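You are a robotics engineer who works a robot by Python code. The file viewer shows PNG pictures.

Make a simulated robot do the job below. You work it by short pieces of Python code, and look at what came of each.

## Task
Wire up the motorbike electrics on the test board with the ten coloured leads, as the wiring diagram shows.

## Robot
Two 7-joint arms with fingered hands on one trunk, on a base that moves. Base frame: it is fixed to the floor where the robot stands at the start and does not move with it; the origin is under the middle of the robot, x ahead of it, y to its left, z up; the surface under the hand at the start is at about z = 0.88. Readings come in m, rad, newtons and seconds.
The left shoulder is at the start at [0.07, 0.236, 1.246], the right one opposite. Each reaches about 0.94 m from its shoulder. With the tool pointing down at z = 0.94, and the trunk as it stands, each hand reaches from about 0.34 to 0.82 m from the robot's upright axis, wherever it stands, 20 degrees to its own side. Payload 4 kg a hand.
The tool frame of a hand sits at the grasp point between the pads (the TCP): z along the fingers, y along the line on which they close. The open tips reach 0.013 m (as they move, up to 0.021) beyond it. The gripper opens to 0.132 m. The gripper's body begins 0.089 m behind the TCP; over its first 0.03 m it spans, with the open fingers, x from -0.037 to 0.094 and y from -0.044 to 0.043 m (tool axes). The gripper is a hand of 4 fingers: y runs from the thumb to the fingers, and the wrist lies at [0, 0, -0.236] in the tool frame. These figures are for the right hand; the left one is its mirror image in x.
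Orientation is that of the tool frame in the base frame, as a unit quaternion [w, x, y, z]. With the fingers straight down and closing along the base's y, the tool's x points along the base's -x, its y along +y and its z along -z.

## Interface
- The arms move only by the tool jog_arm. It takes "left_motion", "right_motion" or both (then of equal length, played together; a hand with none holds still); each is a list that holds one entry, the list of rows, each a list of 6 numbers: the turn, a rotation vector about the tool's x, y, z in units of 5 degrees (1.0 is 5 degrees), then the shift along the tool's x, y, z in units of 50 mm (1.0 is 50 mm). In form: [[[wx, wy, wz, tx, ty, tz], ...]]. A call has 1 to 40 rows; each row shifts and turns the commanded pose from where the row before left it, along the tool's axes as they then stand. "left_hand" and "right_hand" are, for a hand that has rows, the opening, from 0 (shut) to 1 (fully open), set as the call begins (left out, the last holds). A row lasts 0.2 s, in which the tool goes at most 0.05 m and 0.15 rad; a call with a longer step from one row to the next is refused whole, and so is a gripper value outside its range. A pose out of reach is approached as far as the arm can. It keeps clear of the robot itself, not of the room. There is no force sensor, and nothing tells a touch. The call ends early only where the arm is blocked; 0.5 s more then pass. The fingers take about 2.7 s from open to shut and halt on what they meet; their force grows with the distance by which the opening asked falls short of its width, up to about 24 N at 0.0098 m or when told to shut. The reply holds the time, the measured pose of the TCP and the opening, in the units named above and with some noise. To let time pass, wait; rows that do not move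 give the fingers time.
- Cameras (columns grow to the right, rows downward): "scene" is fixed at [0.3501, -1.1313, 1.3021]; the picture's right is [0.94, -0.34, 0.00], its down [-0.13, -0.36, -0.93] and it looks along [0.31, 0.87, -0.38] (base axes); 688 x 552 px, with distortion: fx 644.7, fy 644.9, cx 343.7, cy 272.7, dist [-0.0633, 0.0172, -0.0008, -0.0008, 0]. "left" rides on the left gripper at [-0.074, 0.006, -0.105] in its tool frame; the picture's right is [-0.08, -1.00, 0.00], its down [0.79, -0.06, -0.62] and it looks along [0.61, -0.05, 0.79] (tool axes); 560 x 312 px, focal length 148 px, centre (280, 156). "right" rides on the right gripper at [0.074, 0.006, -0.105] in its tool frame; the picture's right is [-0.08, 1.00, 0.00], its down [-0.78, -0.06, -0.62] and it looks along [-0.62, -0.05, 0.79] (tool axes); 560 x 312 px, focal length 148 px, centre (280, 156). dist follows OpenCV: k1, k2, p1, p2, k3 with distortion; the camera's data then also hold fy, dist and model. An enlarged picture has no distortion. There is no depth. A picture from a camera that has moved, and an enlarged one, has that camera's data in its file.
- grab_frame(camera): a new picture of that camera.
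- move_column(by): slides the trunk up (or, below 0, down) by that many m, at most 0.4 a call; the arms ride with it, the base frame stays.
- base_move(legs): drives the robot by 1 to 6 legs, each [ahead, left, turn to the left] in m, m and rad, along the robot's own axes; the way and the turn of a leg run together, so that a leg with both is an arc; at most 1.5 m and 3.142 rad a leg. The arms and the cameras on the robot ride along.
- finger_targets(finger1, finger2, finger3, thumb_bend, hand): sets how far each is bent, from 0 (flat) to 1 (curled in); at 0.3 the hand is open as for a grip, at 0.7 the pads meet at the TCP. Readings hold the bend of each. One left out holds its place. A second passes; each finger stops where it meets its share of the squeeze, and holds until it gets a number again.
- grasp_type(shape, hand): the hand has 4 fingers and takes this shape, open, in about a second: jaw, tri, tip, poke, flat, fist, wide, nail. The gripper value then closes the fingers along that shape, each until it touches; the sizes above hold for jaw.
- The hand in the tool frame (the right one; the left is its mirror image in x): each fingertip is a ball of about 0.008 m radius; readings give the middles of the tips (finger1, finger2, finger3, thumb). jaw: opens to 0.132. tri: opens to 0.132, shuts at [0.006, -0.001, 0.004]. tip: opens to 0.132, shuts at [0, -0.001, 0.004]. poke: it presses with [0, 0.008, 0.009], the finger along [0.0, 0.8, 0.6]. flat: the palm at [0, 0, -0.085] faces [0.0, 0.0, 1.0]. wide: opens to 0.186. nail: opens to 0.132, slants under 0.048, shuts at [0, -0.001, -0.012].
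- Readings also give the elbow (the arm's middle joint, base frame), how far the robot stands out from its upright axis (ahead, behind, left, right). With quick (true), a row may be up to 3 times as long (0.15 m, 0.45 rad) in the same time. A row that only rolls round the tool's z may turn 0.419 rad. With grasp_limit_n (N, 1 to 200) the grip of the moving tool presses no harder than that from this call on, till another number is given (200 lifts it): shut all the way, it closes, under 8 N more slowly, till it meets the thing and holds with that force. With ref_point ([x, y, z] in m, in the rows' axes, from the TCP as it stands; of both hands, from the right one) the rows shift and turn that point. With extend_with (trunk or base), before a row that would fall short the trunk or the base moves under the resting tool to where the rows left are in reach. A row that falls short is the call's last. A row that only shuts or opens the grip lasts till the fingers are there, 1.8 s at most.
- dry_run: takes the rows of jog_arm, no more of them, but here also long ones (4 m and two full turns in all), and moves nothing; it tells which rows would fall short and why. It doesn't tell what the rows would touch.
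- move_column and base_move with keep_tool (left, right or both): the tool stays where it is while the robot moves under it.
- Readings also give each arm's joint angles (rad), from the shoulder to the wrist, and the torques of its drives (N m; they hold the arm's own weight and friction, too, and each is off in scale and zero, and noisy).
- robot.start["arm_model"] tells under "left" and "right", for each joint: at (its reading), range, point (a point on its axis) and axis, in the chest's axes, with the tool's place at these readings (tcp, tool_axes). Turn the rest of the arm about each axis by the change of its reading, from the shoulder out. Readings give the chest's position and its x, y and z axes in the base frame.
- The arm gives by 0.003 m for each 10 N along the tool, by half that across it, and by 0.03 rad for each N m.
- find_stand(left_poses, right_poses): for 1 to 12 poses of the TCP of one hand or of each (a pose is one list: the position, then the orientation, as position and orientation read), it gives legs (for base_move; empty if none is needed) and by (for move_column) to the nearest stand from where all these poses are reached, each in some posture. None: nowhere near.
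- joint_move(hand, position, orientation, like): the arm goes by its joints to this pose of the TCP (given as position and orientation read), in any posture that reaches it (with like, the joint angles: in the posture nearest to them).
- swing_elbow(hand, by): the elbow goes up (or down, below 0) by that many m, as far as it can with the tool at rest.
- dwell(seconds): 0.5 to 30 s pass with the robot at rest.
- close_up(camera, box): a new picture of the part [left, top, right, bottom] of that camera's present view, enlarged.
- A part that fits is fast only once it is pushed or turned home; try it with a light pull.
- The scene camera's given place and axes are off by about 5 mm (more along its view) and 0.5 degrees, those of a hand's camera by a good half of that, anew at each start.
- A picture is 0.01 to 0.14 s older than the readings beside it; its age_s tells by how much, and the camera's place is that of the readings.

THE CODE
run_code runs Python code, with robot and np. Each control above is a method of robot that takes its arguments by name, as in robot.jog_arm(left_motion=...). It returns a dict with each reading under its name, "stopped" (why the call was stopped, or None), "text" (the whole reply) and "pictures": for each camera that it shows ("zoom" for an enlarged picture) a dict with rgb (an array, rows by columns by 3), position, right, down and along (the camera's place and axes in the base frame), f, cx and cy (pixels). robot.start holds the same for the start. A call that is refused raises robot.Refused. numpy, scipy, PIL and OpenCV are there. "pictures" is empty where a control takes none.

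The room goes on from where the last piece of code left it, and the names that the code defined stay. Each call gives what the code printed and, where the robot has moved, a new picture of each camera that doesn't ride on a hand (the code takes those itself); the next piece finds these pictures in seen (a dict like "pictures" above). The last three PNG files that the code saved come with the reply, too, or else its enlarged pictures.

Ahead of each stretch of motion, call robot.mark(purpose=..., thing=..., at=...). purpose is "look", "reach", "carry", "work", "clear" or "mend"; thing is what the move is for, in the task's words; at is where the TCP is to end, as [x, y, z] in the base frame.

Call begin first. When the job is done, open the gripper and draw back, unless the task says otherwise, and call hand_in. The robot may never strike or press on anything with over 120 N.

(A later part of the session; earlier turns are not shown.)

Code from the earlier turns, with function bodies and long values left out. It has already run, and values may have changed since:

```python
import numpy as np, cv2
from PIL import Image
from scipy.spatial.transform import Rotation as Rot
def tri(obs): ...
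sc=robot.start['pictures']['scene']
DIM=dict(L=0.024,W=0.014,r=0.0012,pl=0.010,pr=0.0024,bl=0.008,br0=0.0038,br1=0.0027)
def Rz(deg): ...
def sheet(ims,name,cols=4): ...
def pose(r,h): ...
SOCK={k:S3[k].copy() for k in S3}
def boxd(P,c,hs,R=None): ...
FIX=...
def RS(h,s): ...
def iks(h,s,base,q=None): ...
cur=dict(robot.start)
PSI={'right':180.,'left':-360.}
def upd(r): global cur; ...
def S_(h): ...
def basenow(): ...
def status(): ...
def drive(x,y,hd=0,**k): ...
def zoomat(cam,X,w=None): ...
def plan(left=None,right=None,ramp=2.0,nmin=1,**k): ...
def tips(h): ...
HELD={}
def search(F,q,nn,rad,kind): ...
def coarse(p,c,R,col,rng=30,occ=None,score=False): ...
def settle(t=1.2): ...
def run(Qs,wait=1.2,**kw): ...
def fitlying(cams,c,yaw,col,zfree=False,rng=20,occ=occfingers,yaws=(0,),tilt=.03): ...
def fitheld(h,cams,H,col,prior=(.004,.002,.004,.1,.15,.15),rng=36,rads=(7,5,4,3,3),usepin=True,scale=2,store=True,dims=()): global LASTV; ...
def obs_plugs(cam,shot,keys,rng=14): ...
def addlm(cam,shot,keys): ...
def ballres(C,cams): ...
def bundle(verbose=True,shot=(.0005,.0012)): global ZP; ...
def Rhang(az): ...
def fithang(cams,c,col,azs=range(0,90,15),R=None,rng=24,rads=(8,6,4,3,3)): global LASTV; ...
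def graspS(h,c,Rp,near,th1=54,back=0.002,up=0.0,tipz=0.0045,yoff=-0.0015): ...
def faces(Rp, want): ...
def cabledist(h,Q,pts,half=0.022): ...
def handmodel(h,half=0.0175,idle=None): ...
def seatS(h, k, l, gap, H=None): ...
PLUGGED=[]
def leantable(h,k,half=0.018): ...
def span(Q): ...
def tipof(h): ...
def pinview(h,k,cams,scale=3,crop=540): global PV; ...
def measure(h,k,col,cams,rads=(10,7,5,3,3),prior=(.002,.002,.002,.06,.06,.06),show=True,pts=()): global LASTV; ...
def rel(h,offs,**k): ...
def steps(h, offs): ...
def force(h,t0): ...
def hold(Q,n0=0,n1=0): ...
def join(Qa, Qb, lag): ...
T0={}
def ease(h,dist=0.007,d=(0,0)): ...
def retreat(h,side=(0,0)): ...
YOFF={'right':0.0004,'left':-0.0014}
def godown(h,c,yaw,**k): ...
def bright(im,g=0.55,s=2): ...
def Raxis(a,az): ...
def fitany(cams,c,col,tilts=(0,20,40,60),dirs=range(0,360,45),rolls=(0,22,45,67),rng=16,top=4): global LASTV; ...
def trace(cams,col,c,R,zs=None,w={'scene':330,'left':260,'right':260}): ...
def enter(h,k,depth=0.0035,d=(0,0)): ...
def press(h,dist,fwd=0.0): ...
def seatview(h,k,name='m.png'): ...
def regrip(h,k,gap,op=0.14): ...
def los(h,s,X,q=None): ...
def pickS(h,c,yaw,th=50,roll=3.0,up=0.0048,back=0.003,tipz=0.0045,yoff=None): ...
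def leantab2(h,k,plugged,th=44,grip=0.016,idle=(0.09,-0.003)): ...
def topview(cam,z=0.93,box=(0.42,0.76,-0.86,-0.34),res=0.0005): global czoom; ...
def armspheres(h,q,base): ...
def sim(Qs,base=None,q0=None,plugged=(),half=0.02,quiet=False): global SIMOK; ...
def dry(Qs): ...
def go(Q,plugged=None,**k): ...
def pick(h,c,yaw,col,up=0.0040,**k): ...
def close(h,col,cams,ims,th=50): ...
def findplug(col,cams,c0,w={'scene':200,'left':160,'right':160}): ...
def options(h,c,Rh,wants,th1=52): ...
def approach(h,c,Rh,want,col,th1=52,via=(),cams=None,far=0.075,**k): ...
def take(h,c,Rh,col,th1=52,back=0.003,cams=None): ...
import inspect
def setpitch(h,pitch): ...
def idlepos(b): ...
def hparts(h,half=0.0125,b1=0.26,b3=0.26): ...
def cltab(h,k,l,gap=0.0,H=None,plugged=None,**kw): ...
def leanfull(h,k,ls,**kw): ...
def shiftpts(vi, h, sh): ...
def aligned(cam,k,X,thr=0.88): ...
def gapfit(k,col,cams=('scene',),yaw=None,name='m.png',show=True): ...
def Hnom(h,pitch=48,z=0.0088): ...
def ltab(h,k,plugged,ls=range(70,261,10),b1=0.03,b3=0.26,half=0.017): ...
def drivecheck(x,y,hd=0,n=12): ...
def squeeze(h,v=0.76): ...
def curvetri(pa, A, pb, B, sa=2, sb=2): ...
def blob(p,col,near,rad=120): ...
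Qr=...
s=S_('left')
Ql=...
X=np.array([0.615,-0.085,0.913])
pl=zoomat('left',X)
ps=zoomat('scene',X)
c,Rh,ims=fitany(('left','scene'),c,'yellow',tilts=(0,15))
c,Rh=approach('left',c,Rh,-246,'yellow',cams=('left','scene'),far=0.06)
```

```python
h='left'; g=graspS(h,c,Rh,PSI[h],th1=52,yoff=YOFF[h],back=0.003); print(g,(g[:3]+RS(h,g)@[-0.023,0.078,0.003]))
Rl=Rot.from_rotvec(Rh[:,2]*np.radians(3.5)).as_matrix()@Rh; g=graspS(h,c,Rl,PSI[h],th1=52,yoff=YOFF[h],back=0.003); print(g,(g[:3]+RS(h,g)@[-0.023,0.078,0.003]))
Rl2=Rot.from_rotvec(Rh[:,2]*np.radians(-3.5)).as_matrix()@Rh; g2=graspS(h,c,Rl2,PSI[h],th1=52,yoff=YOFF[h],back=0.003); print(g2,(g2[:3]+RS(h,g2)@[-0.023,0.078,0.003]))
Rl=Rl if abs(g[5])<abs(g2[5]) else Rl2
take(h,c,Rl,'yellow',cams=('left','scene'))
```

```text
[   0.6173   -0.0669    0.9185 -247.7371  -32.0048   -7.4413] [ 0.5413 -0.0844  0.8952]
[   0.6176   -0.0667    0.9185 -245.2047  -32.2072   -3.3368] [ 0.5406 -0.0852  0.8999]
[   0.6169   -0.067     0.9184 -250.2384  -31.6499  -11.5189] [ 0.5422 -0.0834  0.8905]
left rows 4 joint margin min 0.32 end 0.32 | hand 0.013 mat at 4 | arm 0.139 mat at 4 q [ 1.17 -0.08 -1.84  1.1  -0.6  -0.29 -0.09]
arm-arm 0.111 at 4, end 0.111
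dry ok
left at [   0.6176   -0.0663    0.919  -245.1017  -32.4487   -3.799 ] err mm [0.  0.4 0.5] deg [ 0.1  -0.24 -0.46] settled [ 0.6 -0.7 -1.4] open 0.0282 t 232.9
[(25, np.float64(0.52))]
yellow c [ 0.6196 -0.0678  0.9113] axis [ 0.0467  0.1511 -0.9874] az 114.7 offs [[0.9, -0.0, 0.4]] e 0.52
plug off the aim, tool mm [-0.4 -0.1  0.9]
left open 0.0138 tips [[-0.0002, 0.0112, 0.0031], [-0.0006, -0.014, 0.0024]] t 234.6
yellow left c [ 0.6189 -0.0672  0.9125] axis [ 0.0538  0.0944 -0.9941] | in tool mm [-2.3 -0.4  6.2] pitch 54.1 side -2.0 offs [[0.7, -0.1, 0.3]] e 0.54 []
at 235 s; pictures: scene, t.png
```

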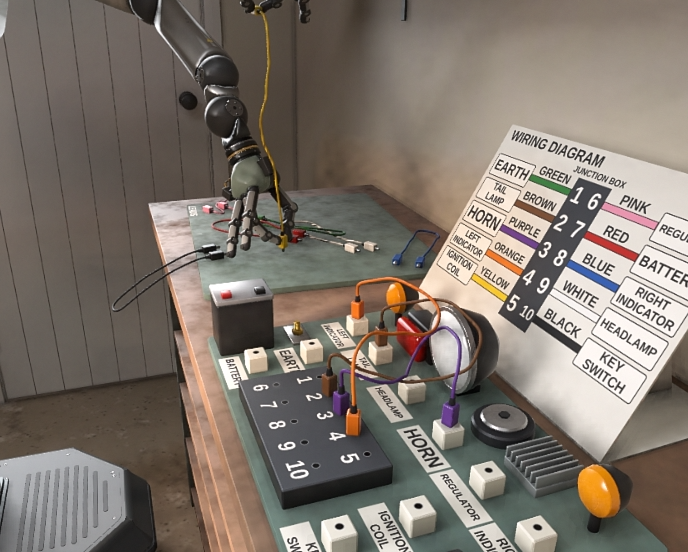

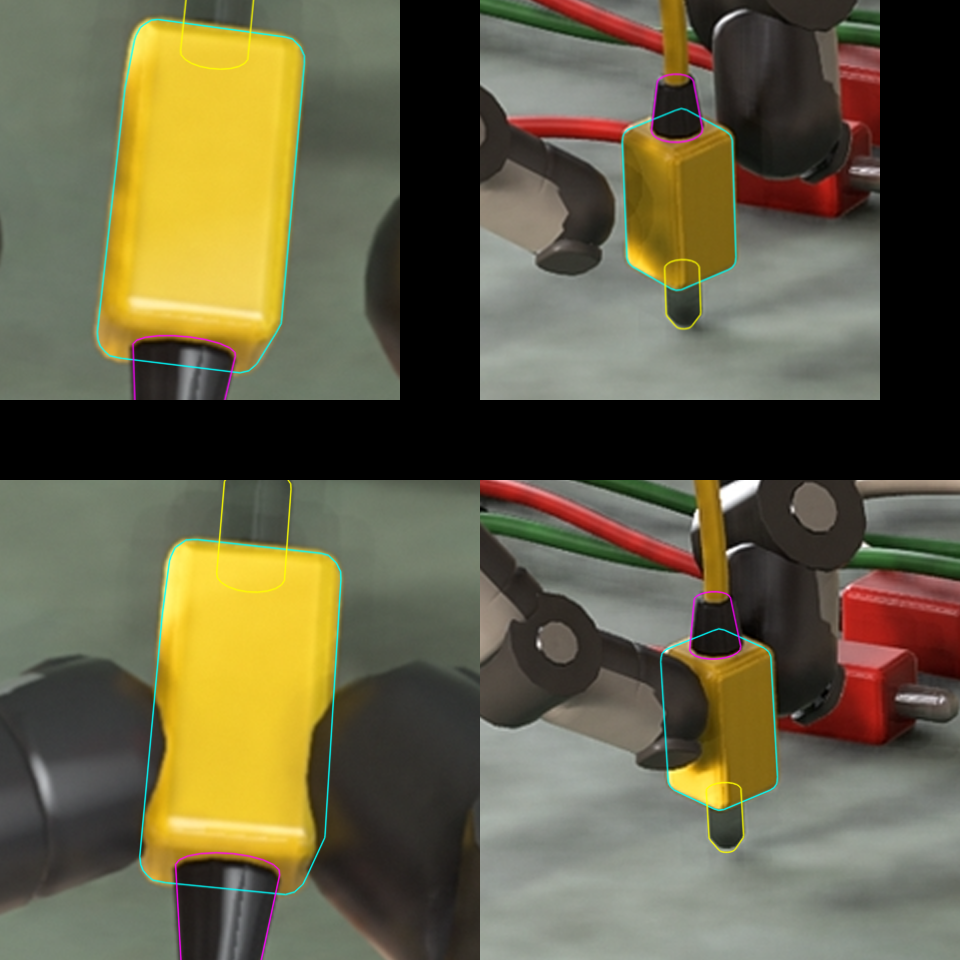

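```python
B=np.array([0.03,-0.52]); dB=np.r_[B-basenow()[:2],0,0,0,0]
def lstand(s): return np.array(s,float)-dB
EL=lstand([0.525,-0.63,1.185,-247,-36,0]); ER=lstand([0.63,-0.815,1.185,215,-32,0]); print(EL,ER)
sl=S_('left'); sr=S_('right')
Q=plan(left=[sl+[-0.005,0.03,0.09,0,0,0],(sl+EL)/2+[0,0.04,0.04,0,0,0],EL],right=[np.array([0.61,-0.10,1.27,130,22,0]),ER],rnd=1.0)
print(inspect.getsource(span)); span(Q)
robot.mark(purpose='carry',thing='yellow lead to socket 5 and IGNITION COIL',at=[0.535,-0.675,0.955])
sim(Q,plugged=PLUGGED)
```

```text
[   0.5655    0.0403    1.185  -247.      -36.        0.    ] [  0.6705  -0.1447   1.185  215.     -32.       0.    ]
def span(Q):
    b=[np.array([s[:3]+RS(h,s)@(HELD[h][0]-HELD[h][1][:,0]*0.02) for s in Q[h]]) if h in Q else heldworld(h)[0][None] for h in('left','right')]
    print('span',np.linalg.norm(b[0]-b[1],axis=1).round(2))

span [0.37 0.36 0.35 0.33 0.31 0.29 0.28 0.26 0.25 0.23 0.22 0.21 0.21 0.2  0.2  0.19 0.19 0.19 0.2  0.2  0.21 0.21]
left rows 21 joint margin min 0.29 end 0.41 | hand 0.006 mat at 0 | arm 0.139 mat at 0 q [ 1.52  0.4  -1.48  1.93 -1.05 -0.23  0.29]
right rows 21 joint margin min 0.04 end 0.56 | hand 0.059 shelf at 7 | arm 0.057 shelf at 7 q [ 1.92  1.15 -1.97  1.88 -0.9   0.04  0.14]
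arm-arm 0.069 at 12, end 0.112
at 235 s; pictures: none, as the robot has not moved
```

```python
Q=plan(left=[sl+[-0.005,0.03,0.08,0,0,0],(sl+EL)/2+[0,0.05,0.02,0,0,0],EL],right=[np.array([0.62,-0.12,1.20,135,24,0]),np.array([0.655,-0.14,1.17,185,-12,0]),ER],rnd=1.0); span(Q)
if go(Q,wait=0.3):
    drivecheck(*B)
ps=zoomat('scene',np.array([0.62,-0.05,1.1]),260); Image.fromarray(ps['rgb']).save('m.png')
```

```text
span [0.37 0.36 0.34 0.31 0.28 0.25 0.23 0.21 0.2  0.2  0.2  0.2  0.2  0.2  0.2  0.2  0.2  0.2  0.2  0.2  0.21 0.21]
left rows 21 joint margin min 0.29 end 0.41 | hand 0.006 mat at 0 | arm 0.139 mat at 0 q [ 1.52  0.4  -1.48  1.93 -1.05 -0.23  0.29]
right rows 21 joint margin min 0.07 end 0.55 | hand 0.040 shelf at 7 | arm 0.038 shelf at 7 q [ 1.89  1.16 -1.93  1.88 -0.92  0.04  0.13]
arm-arm 0.074 at 10, end 0.112
dry ok
left at [   0.568     0.0423    1.1853 -246.8674  -35.6194    0.4088] err mm [2.5 2.  0.3] deg [0.13 0.38 0.41] settled [ 1.7  0.8 -1. ] open 0.013 t 239.3
right at [  0.6699  -0.145    1.1862 214.8596 -32.142    0.3042] err mm [-0.6 -0.3  1.2] deg [-0.14 -0.14  0.3 ] settled [-0.4  0.8  0.2] open 0.0094 t 239.3
[('left', (0.186, 'bat', np.float64(0.58))), ('right', (0.145, 'shelf', np.float64(0.0)))]
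at 239 s; pictures: scene, m.png
```

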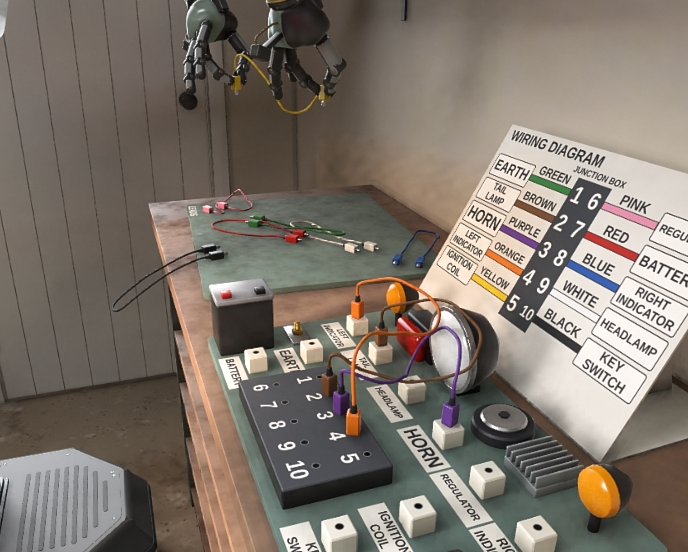

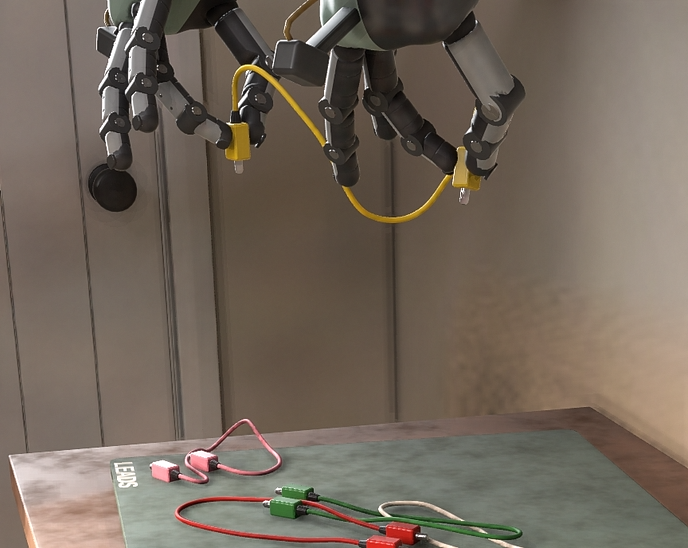

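```python
r=drive(*B); print(r.get('stopped')); status()
ims=fitheld('left',('left','scene'),HELD['left'],'yellow')+fitheld('right',('right','left'),HELD['right'],'yellow'); sheet(ims,'t.png',4)
leanfull('left','5',range(100,125,5),half=0.018); leanfull('right','COIL',range(105,135,5),half=0.018,plugged=PLUGGED+['5'])
```

```text
None
t 243.3 base [0.0298, -0.5216, -0.006] chest [0.0327, -0.5296, 1.4313]
left [   0.5308   -0.6398    1.1854 -247.2605  -35.6331    0.3723] open 0.013 q [ 1.74  0.39 -1.74  1.96 -0.84 -0.13  0.39]
right [  0.6318  -0.8265   1.1866 214.4048 -32.0666   0.0836] open 0.0094 q [ 2.09  1.13 -2.17  1.9  -0.83  0.07  0.18]
yellow left c [ 0.5323 -0.6414  1.1792] axis [ 0.0292  0.0269 -0.9992] | in tool mm [-2.  -0.8  6.2] pitch 53.6 side -2.4 offs [[-1.2, 0.2, -1.1]] e 0.58 []
yellow right c [ 0.6367 -0.8219  1.1769] axis [-0.2167 -0.1888 -0.9578] | in tool mm [-0.5  1.  11.7] pitch 41.3 side -1.9 offs [[-0.2, -0.1, 0.2]] e 0.48 []
left 5 100 f2 7jb th 5jb f1 -3jb f3 26jb body 15p2
left 5 105 f2 7jb th 5jb f1 -3jb f3 28jb body 21p2
left 5 110 f2 7jb th 5jb f1 -3jb f3 31jb body 28p2
left 5 115 f2 7jb th 5jb f1 -3jb f3 29sKEY body 36p2
left 5 120 f2 7jb th 5jb f1 -3jb f3 27sKEY body 38p3
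right COIL 105 f2 10sCOIL th 9sCOIL f1 -6sKEY f3 32sKEY body 35key
right COIL 110 f2 10sCOIL th 9sCOIL f1 -6sKEY f3 34sKEY body 31key
right COIL 115 f2 10sCOIL th 8sCOIL f1 -6sKEY f3 33jb body 26key
right COIL 120 f2 10sCOIL th 8coil f1 -2sKEY f3 31jb body 20key
right COIL 125 f2 10sCOIL th 7coil f1 1sKEY f3 29jb body 14key
right COIL 130 f2 10sCOIL th 5coil f1 5sKEY f3 29jb body 9key
at 244 s; pictures: scene, t.png
```

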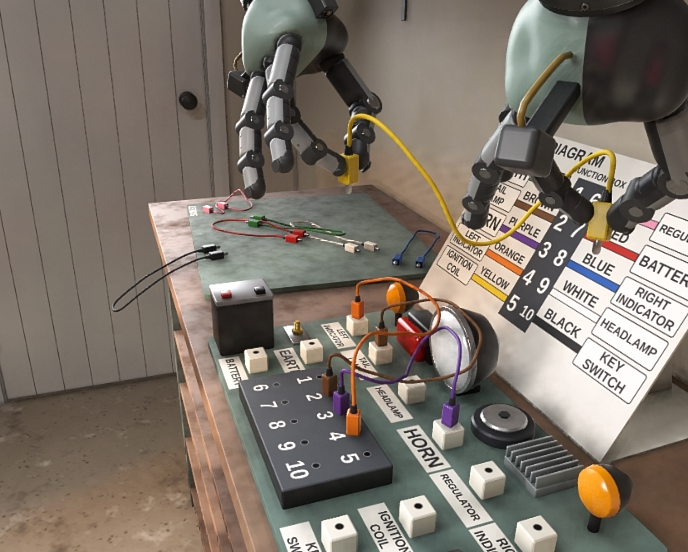

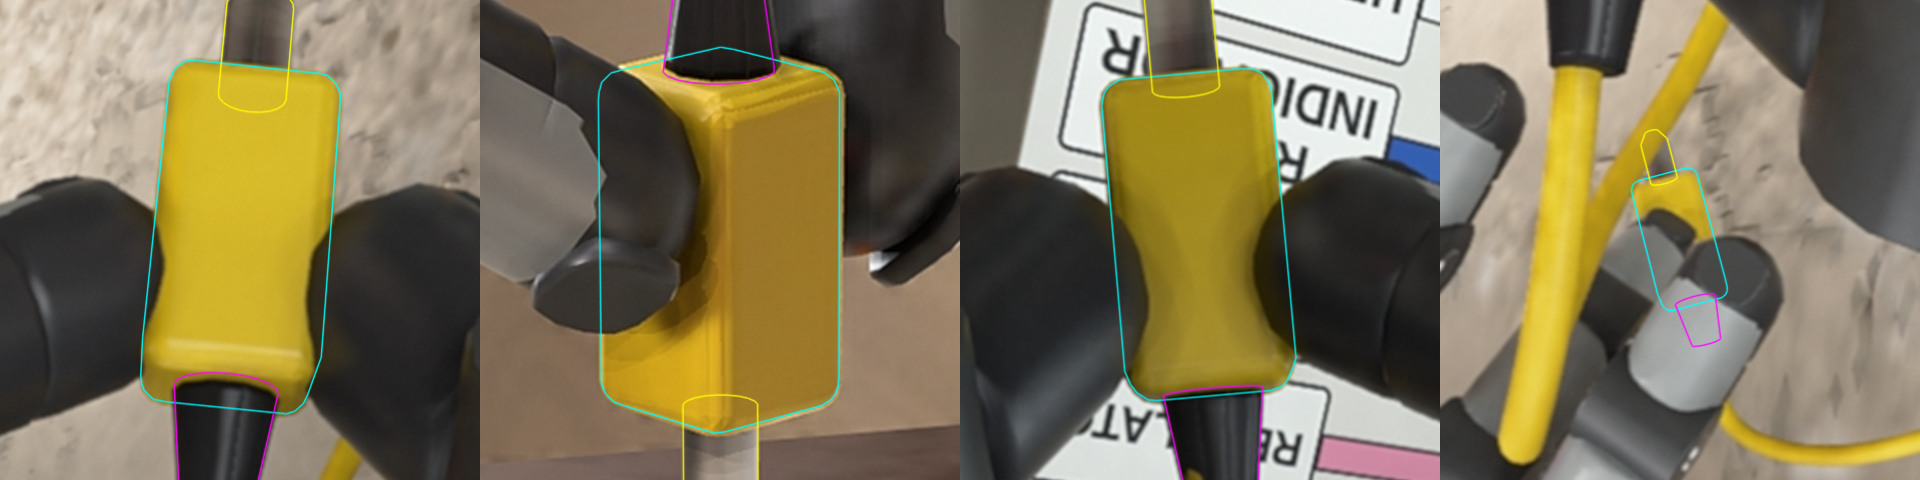

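```python
def flatten(h,f3=None):
    k={'finger1':0.03}
    if f3 is not None: k['finger3']=f3
    upd(robot.finger_targets(hand=h,**k)); print(h,cur[h+'_bend'],np.array(cur[h+'_fingertips'])[[1,3]].tolist())
flatten('left')
hv=seatS('left','5',114,0.018); print(hv)
Q=plan(left=[hv+[0.0,-0.012,0.07,0,0,0],hv],rnd=1.0,v=0.03,ramp=2.5); span(Q)
if go(Q,wait=0.8):
    ims=measure('left','5','yellow',('left','scene','right'),rads=(14,10,7,5,3,3),prior=(.003,.003,.003,.06,.1,.06))
```

```text
left [0.04, 0.69, 0.26, 0.66] [[-0.0002, 0.0115, 0.0042], [-0.0006, -0.014, 0.0024]]
[   0.5384   -0.6759    0.9532 -244.4004  -36.38      3.0307]
span [0.21 0.21 0.2  0.2  0.2  0.2  0.2  0.21 0.23 0.25 0.27 0.27]
left rows 11 joint margin min 0.58 end 0.65 | hand 0.017 p4 at 11 | arm 0.140 jb at 11 q [ 1.18  0.25 -1.79  1.52 -0.56 -0.31 -0.11]
arm-arm 0.104 at 7, end 0.142
dry ok
left at [   0.5386   -0.6756    0.9527 -244.4798  -36.2724    2.6238] err mm [ 0.2  0.3 -0.5] deg [-0.08  0.11 -0.41] settled [ 1.9  0.4 -0.5] open 0.1022 t 247.6
   left hole 0.99 [-0.9 -0.4 -0.1]
   scene hole 0.96 [-0. -0. -0.]
   right no hole 0.00
left 5 tip-hole mm [-1.  -0.2  6.8] axis [ 0.01   0.016 -1.   ] gap 16.6 | in tool [-2.3  0.8  7.1] pitch 53.1 side -3.0 e 0.41
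at 248 s; pictures: scene, m.png
```

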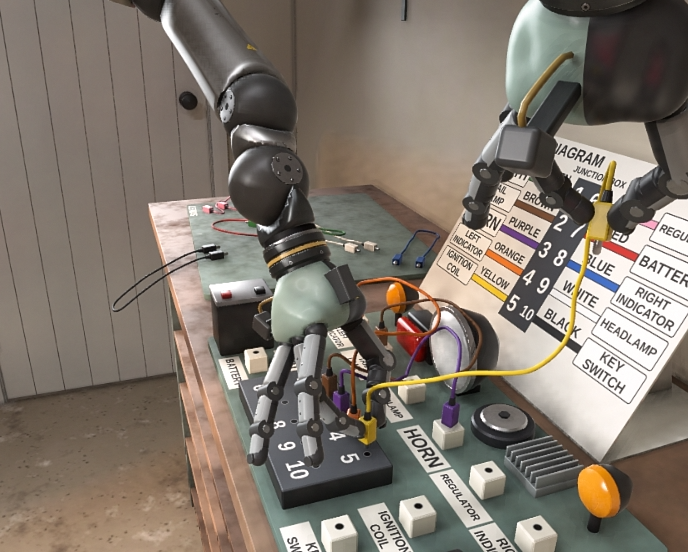

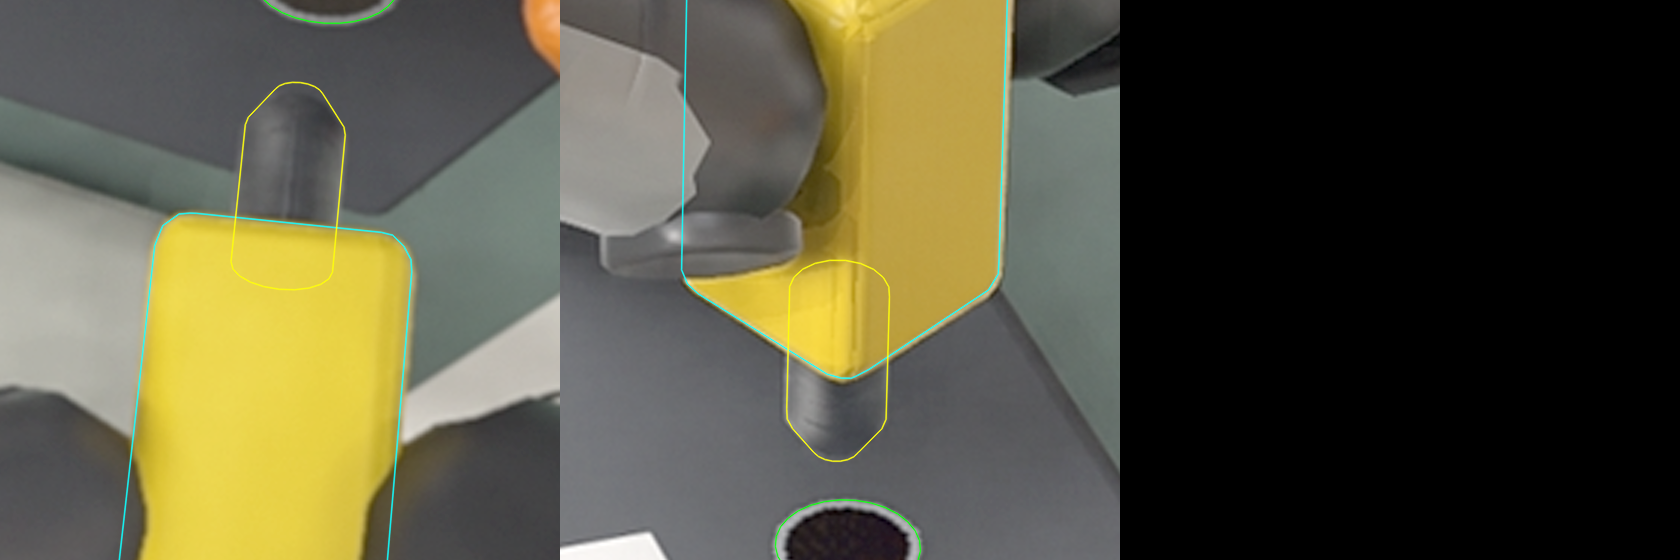

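```python
def insert(h,k,col,fwd=0.0,dist=0.0122):
    enter(h,k,depth=0.0035); f=force(h,T0[h]); e=(tipof(h)-SOCK[k])*1000; print('tip-hole',e.round(1))
    if f[2]>-6 and e[2]<-1.5:
        press(h,dist,fwd)
    else: print('NOT PRESSED')
    seatview(h,k,'t.png')
insert('left','5','yellow'); gapfit('5','yellow');
```

```text
left at [   0.54     -0.6752    0.943  -243.7402  -37.1317    3.9573] err mm [ 0.2 -0.3  0.7] deg [ 0.05 -0.28  0.19] settled [-0.2 -0.1 -0.3] open 0.1021 t 249.0
force [ 1.9 -1.3 -5.1]
tip-hole [ 0.2 -0.5 -2.8]
left at [   0.5403   -0.6742    0.9345 -243.5537  -37.2727    4.1035] err mm [0.3 1.1 3.7] deg [ 0.19 -0.14  0.15] settled [ 0.5  0.6 -0.2] open 0.1019 t 250.3
force [  2.6  -3.5 -12.7] dz -8.5
5 yellow gap 0.2 xy [ 0.4 -0.2] axis [-0.02  -0.014 -1.   ] e 0.88 []
at 250 s; pictures: scene, t.png, m.png
```

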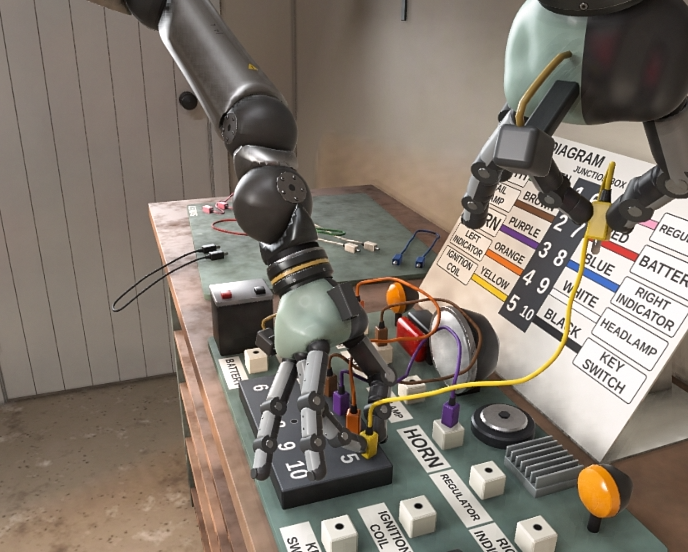

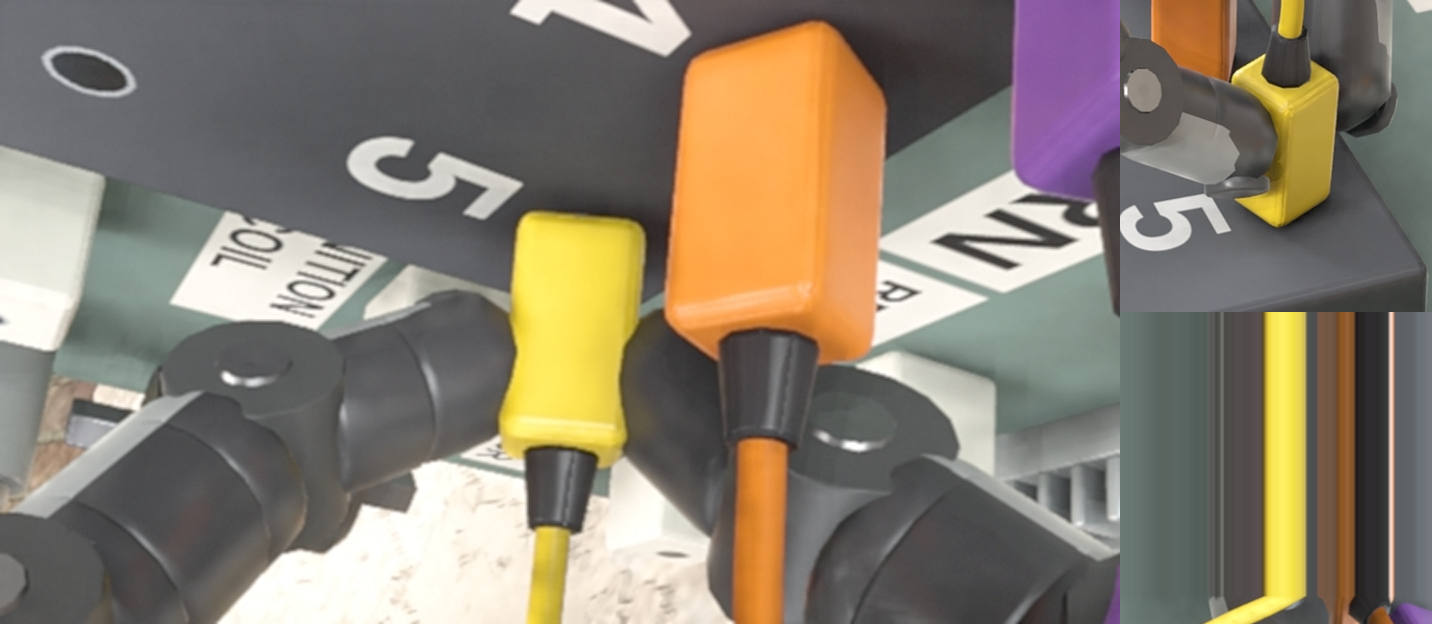

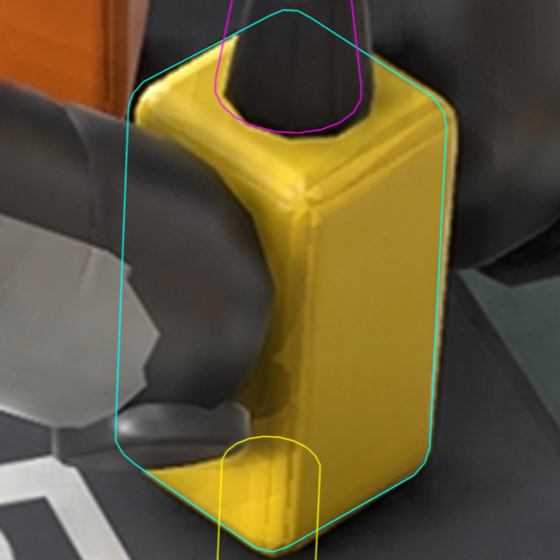

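```python
press('left',0.002); a=bright(zoomat('left',SOCK['5']+[0,0,0.004])['rgb'],0.75,2); ease('left',0.0075); b=bright(zoomat('left',SOCK['5']+[0,0,0.004])['rgb'],0.75,2)
Image.fromarray(np.vstack([a,b])).save('t.png'); gapfit('5','yellow',show=False)
ims=fitheld('right',('right','scene'),HELD['right'],'yellow'); sheet(ims,'m.png',2)
```

```text
left at [   0.5406   -0.6759    0.935  -243.8818  -37.3315    3.8411] err mm [ 0.3 -1.7  2.5] deg [-0.33 -0.06 -0.26] settled [ 0.7 -1.1  0.7] open 0.1018 t 250.9
force [  4.7  -6.5 -19.5] dz 0.5
left at [   0.5405   -0.6743    0.9359 -243.8154  -36.9571    4.0351] err mm [-0.1  1.5 -6.6] deg [0.07 0.37 0.19] settled [ 1.  -0.   0.8] open 0.1019 t 251.5
force [ 1.8  0.  -2.1] dz 0.9
5 yellow gap -0.6 xy [ 0.2 -0.1] axis [-0.006  0.005 -1.   ] e 0.52 []
yellow right c [ 0.6375 -0.8201  1.1777] axis [-0.204  -0.1859 -0.9612] | in tool mm [-1.4  2.1 12. ] pitch 42.0 side -2.1 offs [[-0.3, -0.0, -0.5]] e 0.38 []
at 252 s; pictures: scene, t.png, m.png
```

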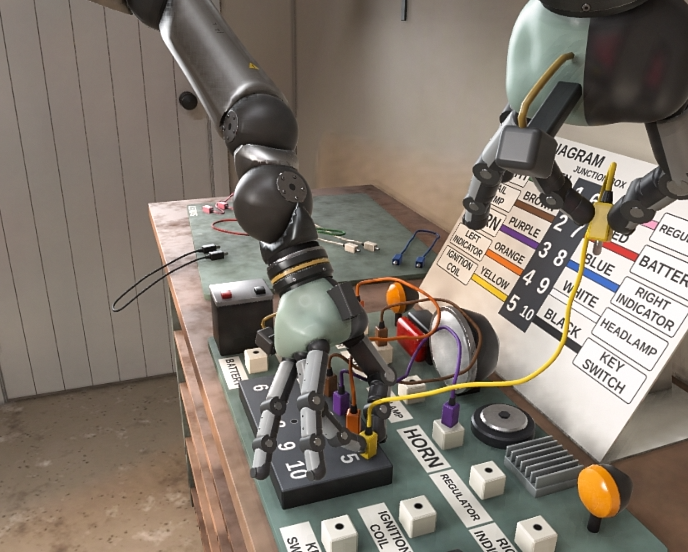

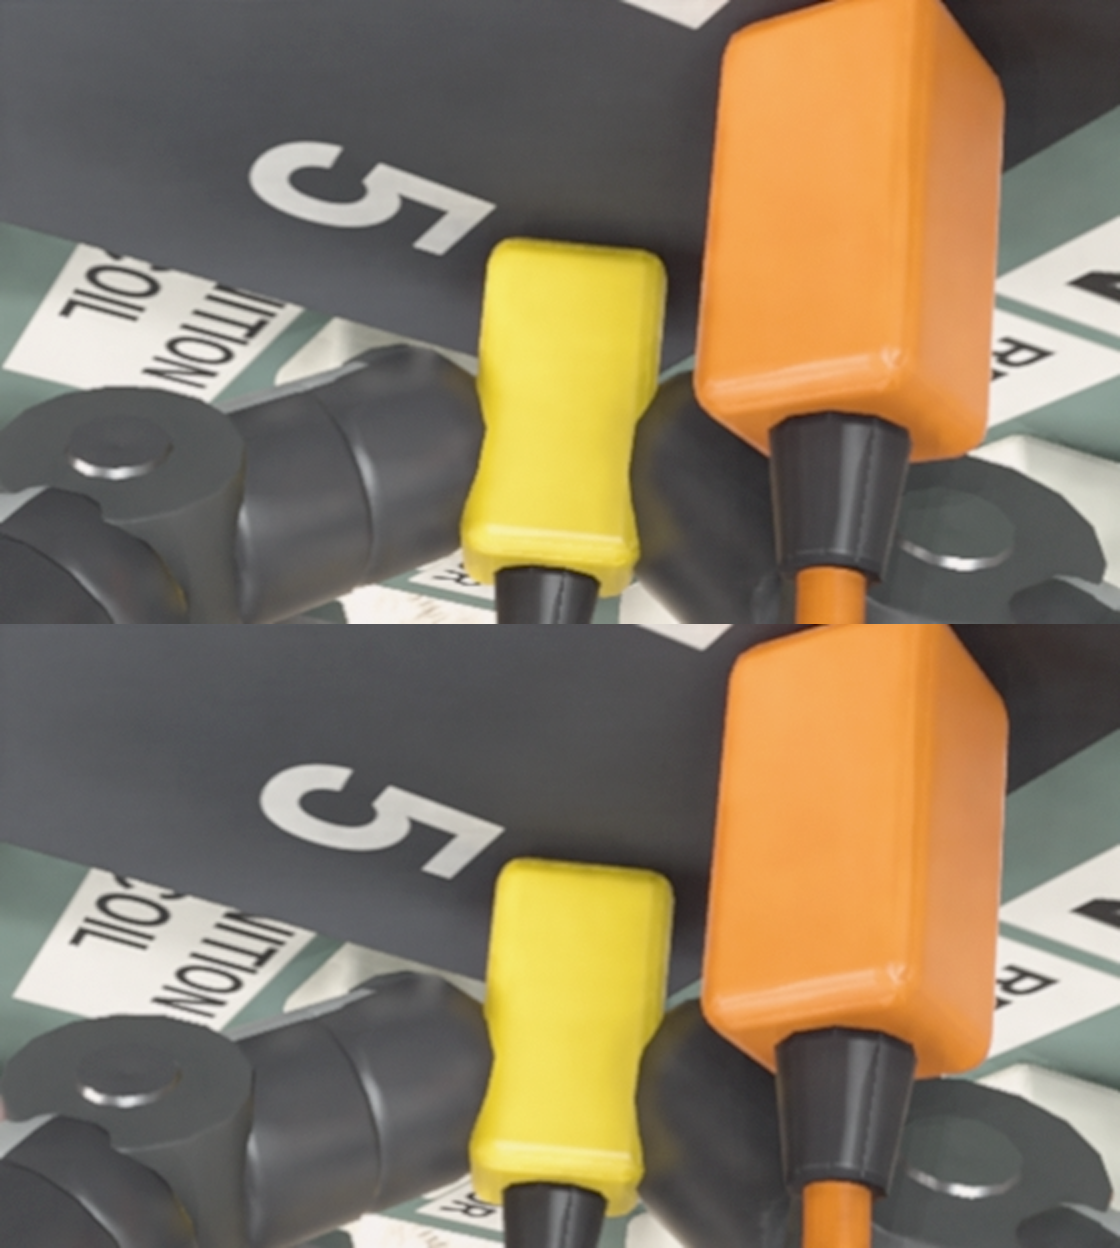

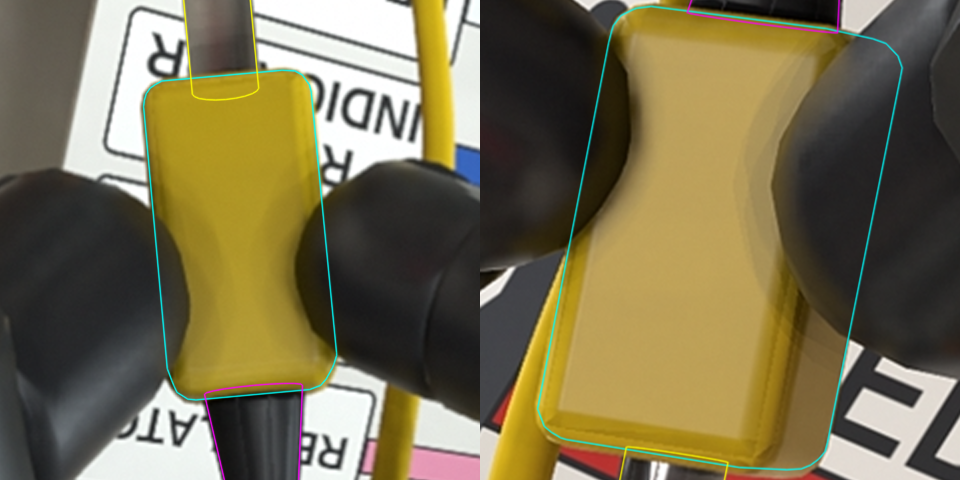

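```python
def release(h,k,col,v=0.64):
    robot.mark(purpose='clear',thing=col+' plug in socket '+k,at=[float(x) for x in retreat(h)[2][:3]])
    upd(robot.finger_targets(finger2=v,thumb_bend=v,hand=h)); PLUGGED.append(k); print(h,cur[h+'_bend'])
release('left','5','yellow')
leanfull('right','COIL',range(95,135,5),half=0.017,b1=0.03)
for l in(105,110,115): print(l,iks('right',seatS('right','COIL',l,0),basenow())[0])
```

```text
left [0.04, 0.64, 0.26, 0.64]
right COIL 95 f2 9sCOIL th 10sCOIL f1 -4key f3 28sKEY body 41coil
right COIL 100 f2 9sCOIL th 9sCOIL f1 1key f3 29sKEY body 41coil
right COIL 105 f2 9sCOIL th 9sCOIL f1 5key f3 30sKEY body 38key
right COIL 110 f2 9sCOIL th 8sCOIL f1 9key f3 33sKEY body 33key
right COIL 115 f2 9sCOIL th 8sCOIL f1 14key f3 34jb body 29key
right COIL 120 f2 9sCOIL th 7coil f1 17sKEY f3 31jb body 23key
right COIL 125 f2 9sCOIL th 6coil f1 18sKEY f3 30jb body 17key
right COIL 130 f2 9sCOIL th 5coil f1 18jb f3 29jb body 11key
105 0.6874411802577857
110 0.800396755420001
115 0.9075548015118468
at 253 s; pictures: scene
```

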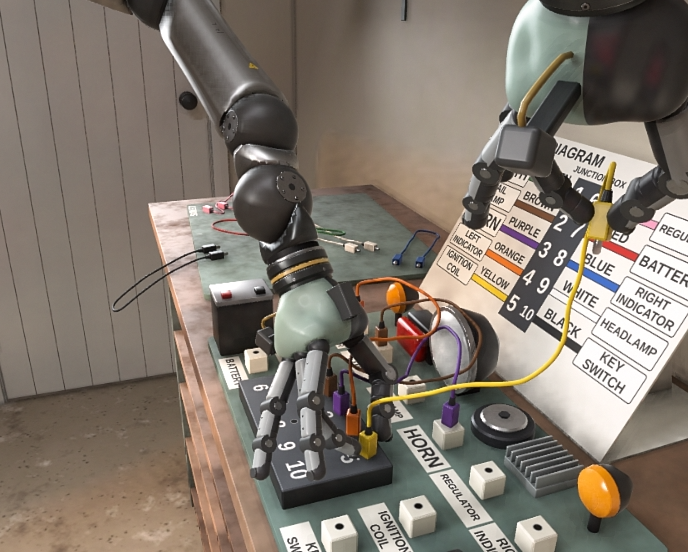

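```python
flatten('right')
s=S_('left'); u=Rz(s[3])[:,0]
Ql=plan(left=[s+np.r_[u*0.008+[0,0,0.022],0,0,0],s+np.r_[u*0.025+[0,0,0.07],0,0,0],np.array([0.51,-0.59,1.09,-250,-36,0])],rnd=0.8,v=0.03,ramp=2.5)
hv=seatS('right','COIL',116,0.018); print(hv)
Qr=plan(right=[np.array([0.575,-0.80,1.05,238,-45,hv[5]]),hv+[0,-0.004,0.04,0,0,0],hv],rnd=0.8,v=0.03,ramp=2.5)
robot.mark(purpose='carry',thing='yellow plug to IGNITION COIL socket',at=[float(x) for x in hv[:3]])
if go(join(Ql,Qr,2),wait=0.8):
    ims=measure('right','COIL','yellow',('right','scene','left'),rads=(14,10,7,5,3,3),prior=(.003,.003,.003,.06,.1,.06))
```

```text
right [0.04, 0.66, 0.27, 0.68] [[-0.0004, 0.0137, 0.0059], [-0.0003, -0.011, 0.0032]]
[  0.5532  -0.7657   0.9539 245.1052 -47.9759  -3.0735]
left rows 13 joint margin min 0.52 end 0.52 | hand 0.002 p5 at 0 | arm 0.121 jb at 0 q [ 1.38  0.55 -1.63  1.99 -0.85 -0.3   0.05]
right rows 13 joint margin min 0.46 end 0.77 | hand 0.022 coil at 13 | arm 0.107 key at 13 q [ 1.11  1.11 -1.8   1.6  -0.32  0.37 -0.67]
arm-arm 0.103 at 6, end 0.142
dry ok
left at [   0.511    -0.5899    1.0895 -249.8912  -35.832     0.3809] err mm [ 1.   0.1 -0.5] deg [0.11 0.17 0.38] settled [ 0.4  1.6 -0.8] open 0.108 t 257.8
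right at [  0.5547  -0.7658   0.9552 245.1351 -48.0217  -3.0008] err mm [ 1.5 -0.1  1.3] deg [ 0.03 -0.05  0.07] settled [-1.  -0.1  0.1] open 0.0982 t 257.8
   right hole 0.97 [-0.8  0.6  0.5]
   scene no hole 0.36
   left hole 0.95 [-0.2 -0.3  0.3]
right COIL tip-hole mm [ 0.9 -0.4 10.1] axis [ 0.007 -0.03  -1.   ] gap 19.9 | in tool [-1.8  3.  11.8] pitch 40.5 side -3.1 e 0.31
at 258 s; pictures: scene, m.png
```

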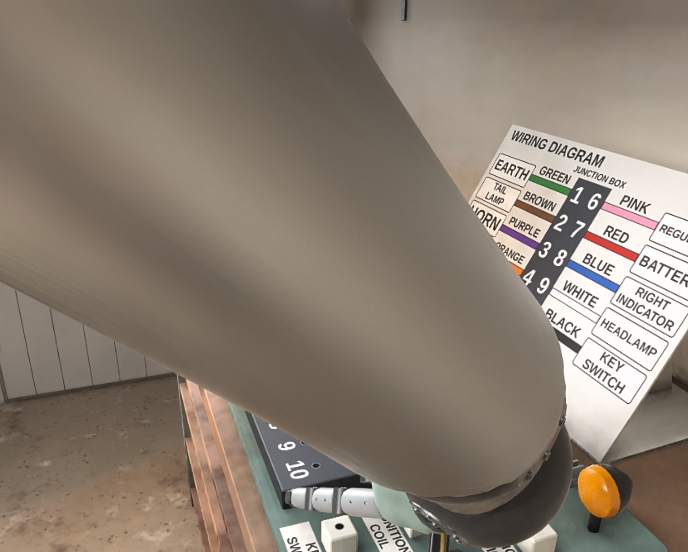

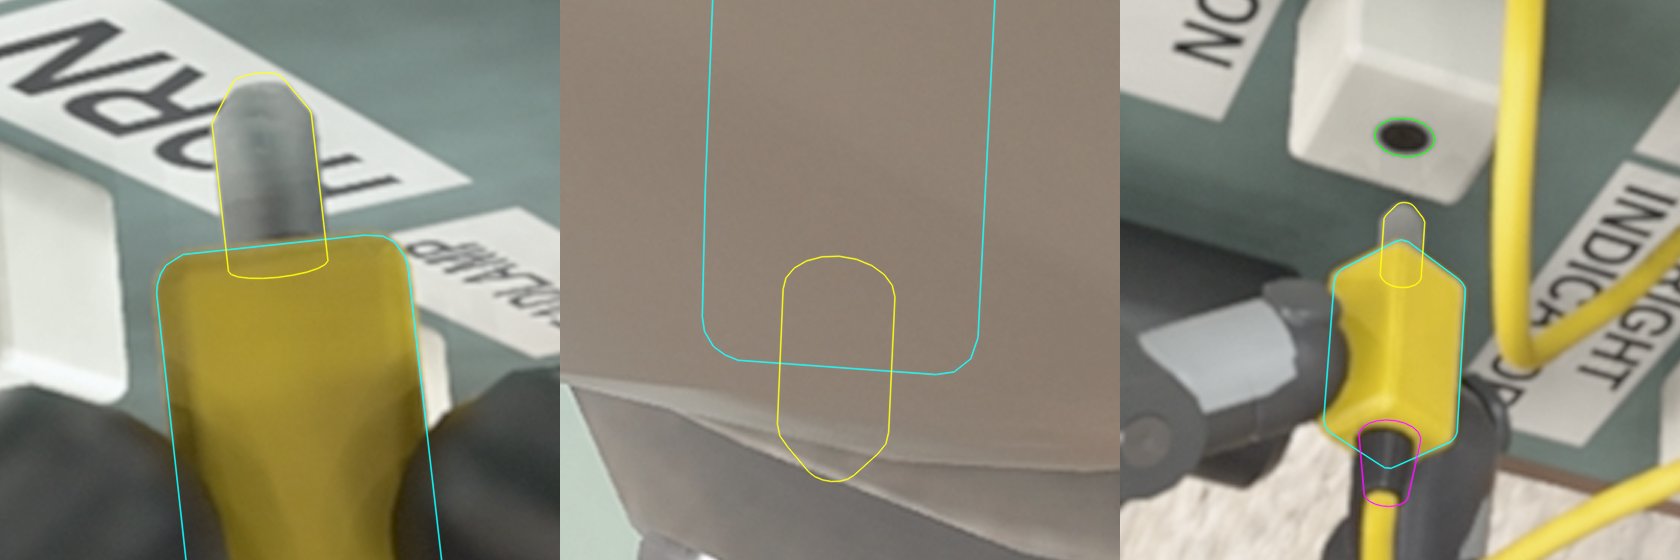

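```python
A=armspheres('right',np.array(cur['right_joint angles']),basenow()); print('arm to scene camera',(np.linalg.norm(A[:,:3]-np.array(sc['position']),axis=1)-A[:,3]).min(), cur['right_elbow'])
insert('right','COIL','yellow',fwd=0.0016,dist=0.0135); gapfit('COIL','yellow',cams=('left','right'));
```

```text
arm to scene camera 0.04344287650950074 [0.2736, -1.0562, 1.3744]
right at [  0.5531  -0.767    0.9428 243.9037 -49.245   -4.6371] err mm [-1.  -0.8  1.4] deg [0.05 0.13 0.06] settled [-0.5  0.1  1.4] open 0.0966 t 259.0
force [ 0.5 -2.7 -1.1]
tip-hole [-1.  -0.8 -2.1]
right at [  0.5546  -0.767    0.9326 244.0569 -49.6665  -4.4404] err mm [ 0.8 -1.5  3.3] deg [ 0.15 -0.42  0.2 ] settled [ 0.6 -0.7  0.4] open 0.0957 t 261.0
force [  2.6   1.5 -13.3] dz -10.2
COIL yellow gap 4.0 xy [0.1 0. ] axis [ 0.001  0.001 -1.   ] e 0.71 [[-0.1, -0.3, -0.4]]
at 261 s; pictures: scene, t.png, m.png
```

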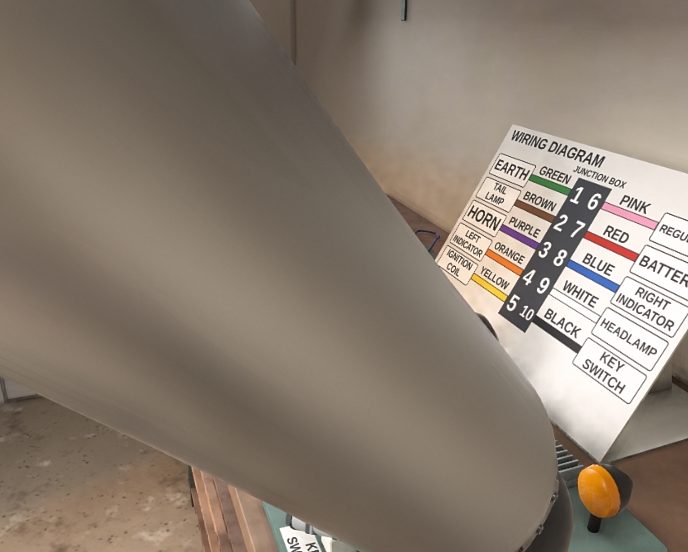

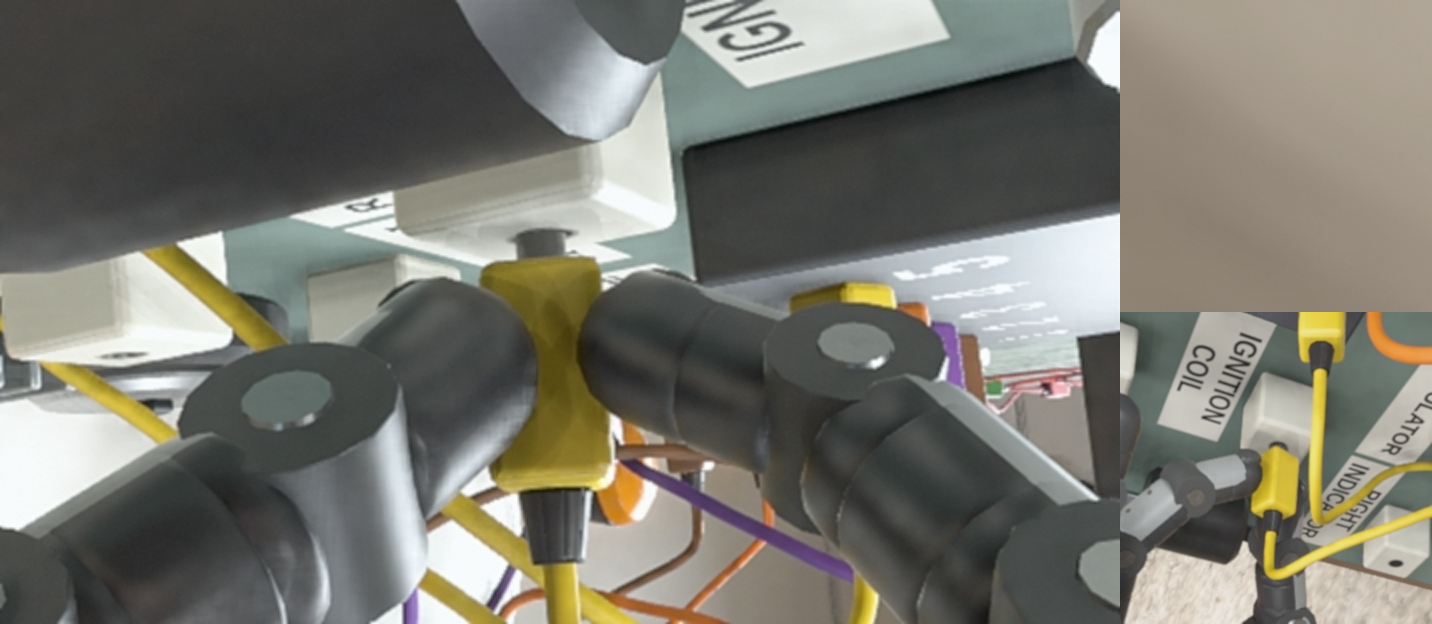

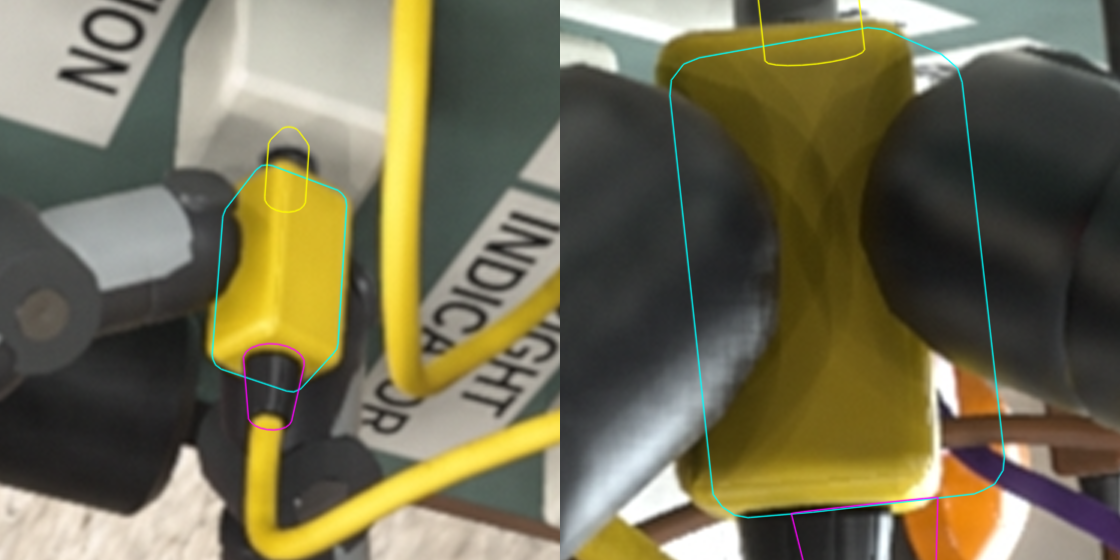

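```python
FIX['scenecam']=(np.array(sc['position']),np.array([0.012,0.012,0.012]),None)
def regrip2(h,k,col,gap,tau=-38,op=0.64,roll=None,back=0.0035):
    robot.mark(purpose='mend',thing=col+' plug in socket '+k,at=[float(x) for x in SOCK[k]+[0,0,gap+0.018]])
    s=S_(h); ease(h,0.003) if False else None
    upd(robot.finger_targets(finger2=op,thumb_bend=op,hand=h)); s=S_(h); g=s.copy(); g[4]=tau
    if roll is not None: g[5]=roll
    F=np.array(cur[h+'_fingertips']); g[:3]=SOCK[k]+[0,0,gap+DIM['L']/2+back]-RS(h,g)@[0,YOFF[h],0.0045]; print('from',s,'to',g)
    R=RS(h,g); print({nm:min((round(float((boxd(S[:,:3]@R.T+g[:3],*FIX[f])-S[:,3]).min())*1000),f) for f in FIX) for nm,S in hparts(h).items()})
    m=(s+g)/2; m[2]=s[2]+0.7*(g[2]-s[2]); run({h:np.array([s,s+0.6*(m-s),m+0.4*(g-m),g])},wait=0.5)
regrip2('right','COIL','yellow',0.004)
seatview('right','COIL','t.png'); ims=fitheld('right',('right','left'),(lambda P,R:(R.T@(SOCK['COIL']+[0,0,0.004+DIM['L']/2]-P),R.T@Rhang(S_('right')[3])))(*pose(cur,'right')),'yellow'); sheet(ims,'m.png',2)
```

```text
from [  0.5543  -0.7654   0.9264 243.9605 -49.0869  -4.4995] to [  0.5543  -0.7584   0.94   243.9605 -38.      -4.4995]
{'f2': (12, 'sCOIL'), 'th': (10, 'sCOIL'), 'f1': (3, 'sKEY'), 'f3': (32, 'jb'), 'body': (37, 'key')}
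right at [  0.5546  -0.7575   0.9406 243.6522 -38.44    -4.7791] err mm [0.3 0.9 0.7] deg [-0.31 -0.44 -0.28] settled [ 0.4  0.5 -0.2] open 0.1084 t 263.2
yellow right c [ 0.5558 -0.7568  0.9323] axis [-0.0085  0.0495 -0.9987] | in tool mm [ 4.2 -1.4  7.2] pitch 53.9 side -2.2 offs [[-0.0, 0.1, -0.1]] e 0.47 []
at 263 s; pictures: scene, t.png, m.png
```

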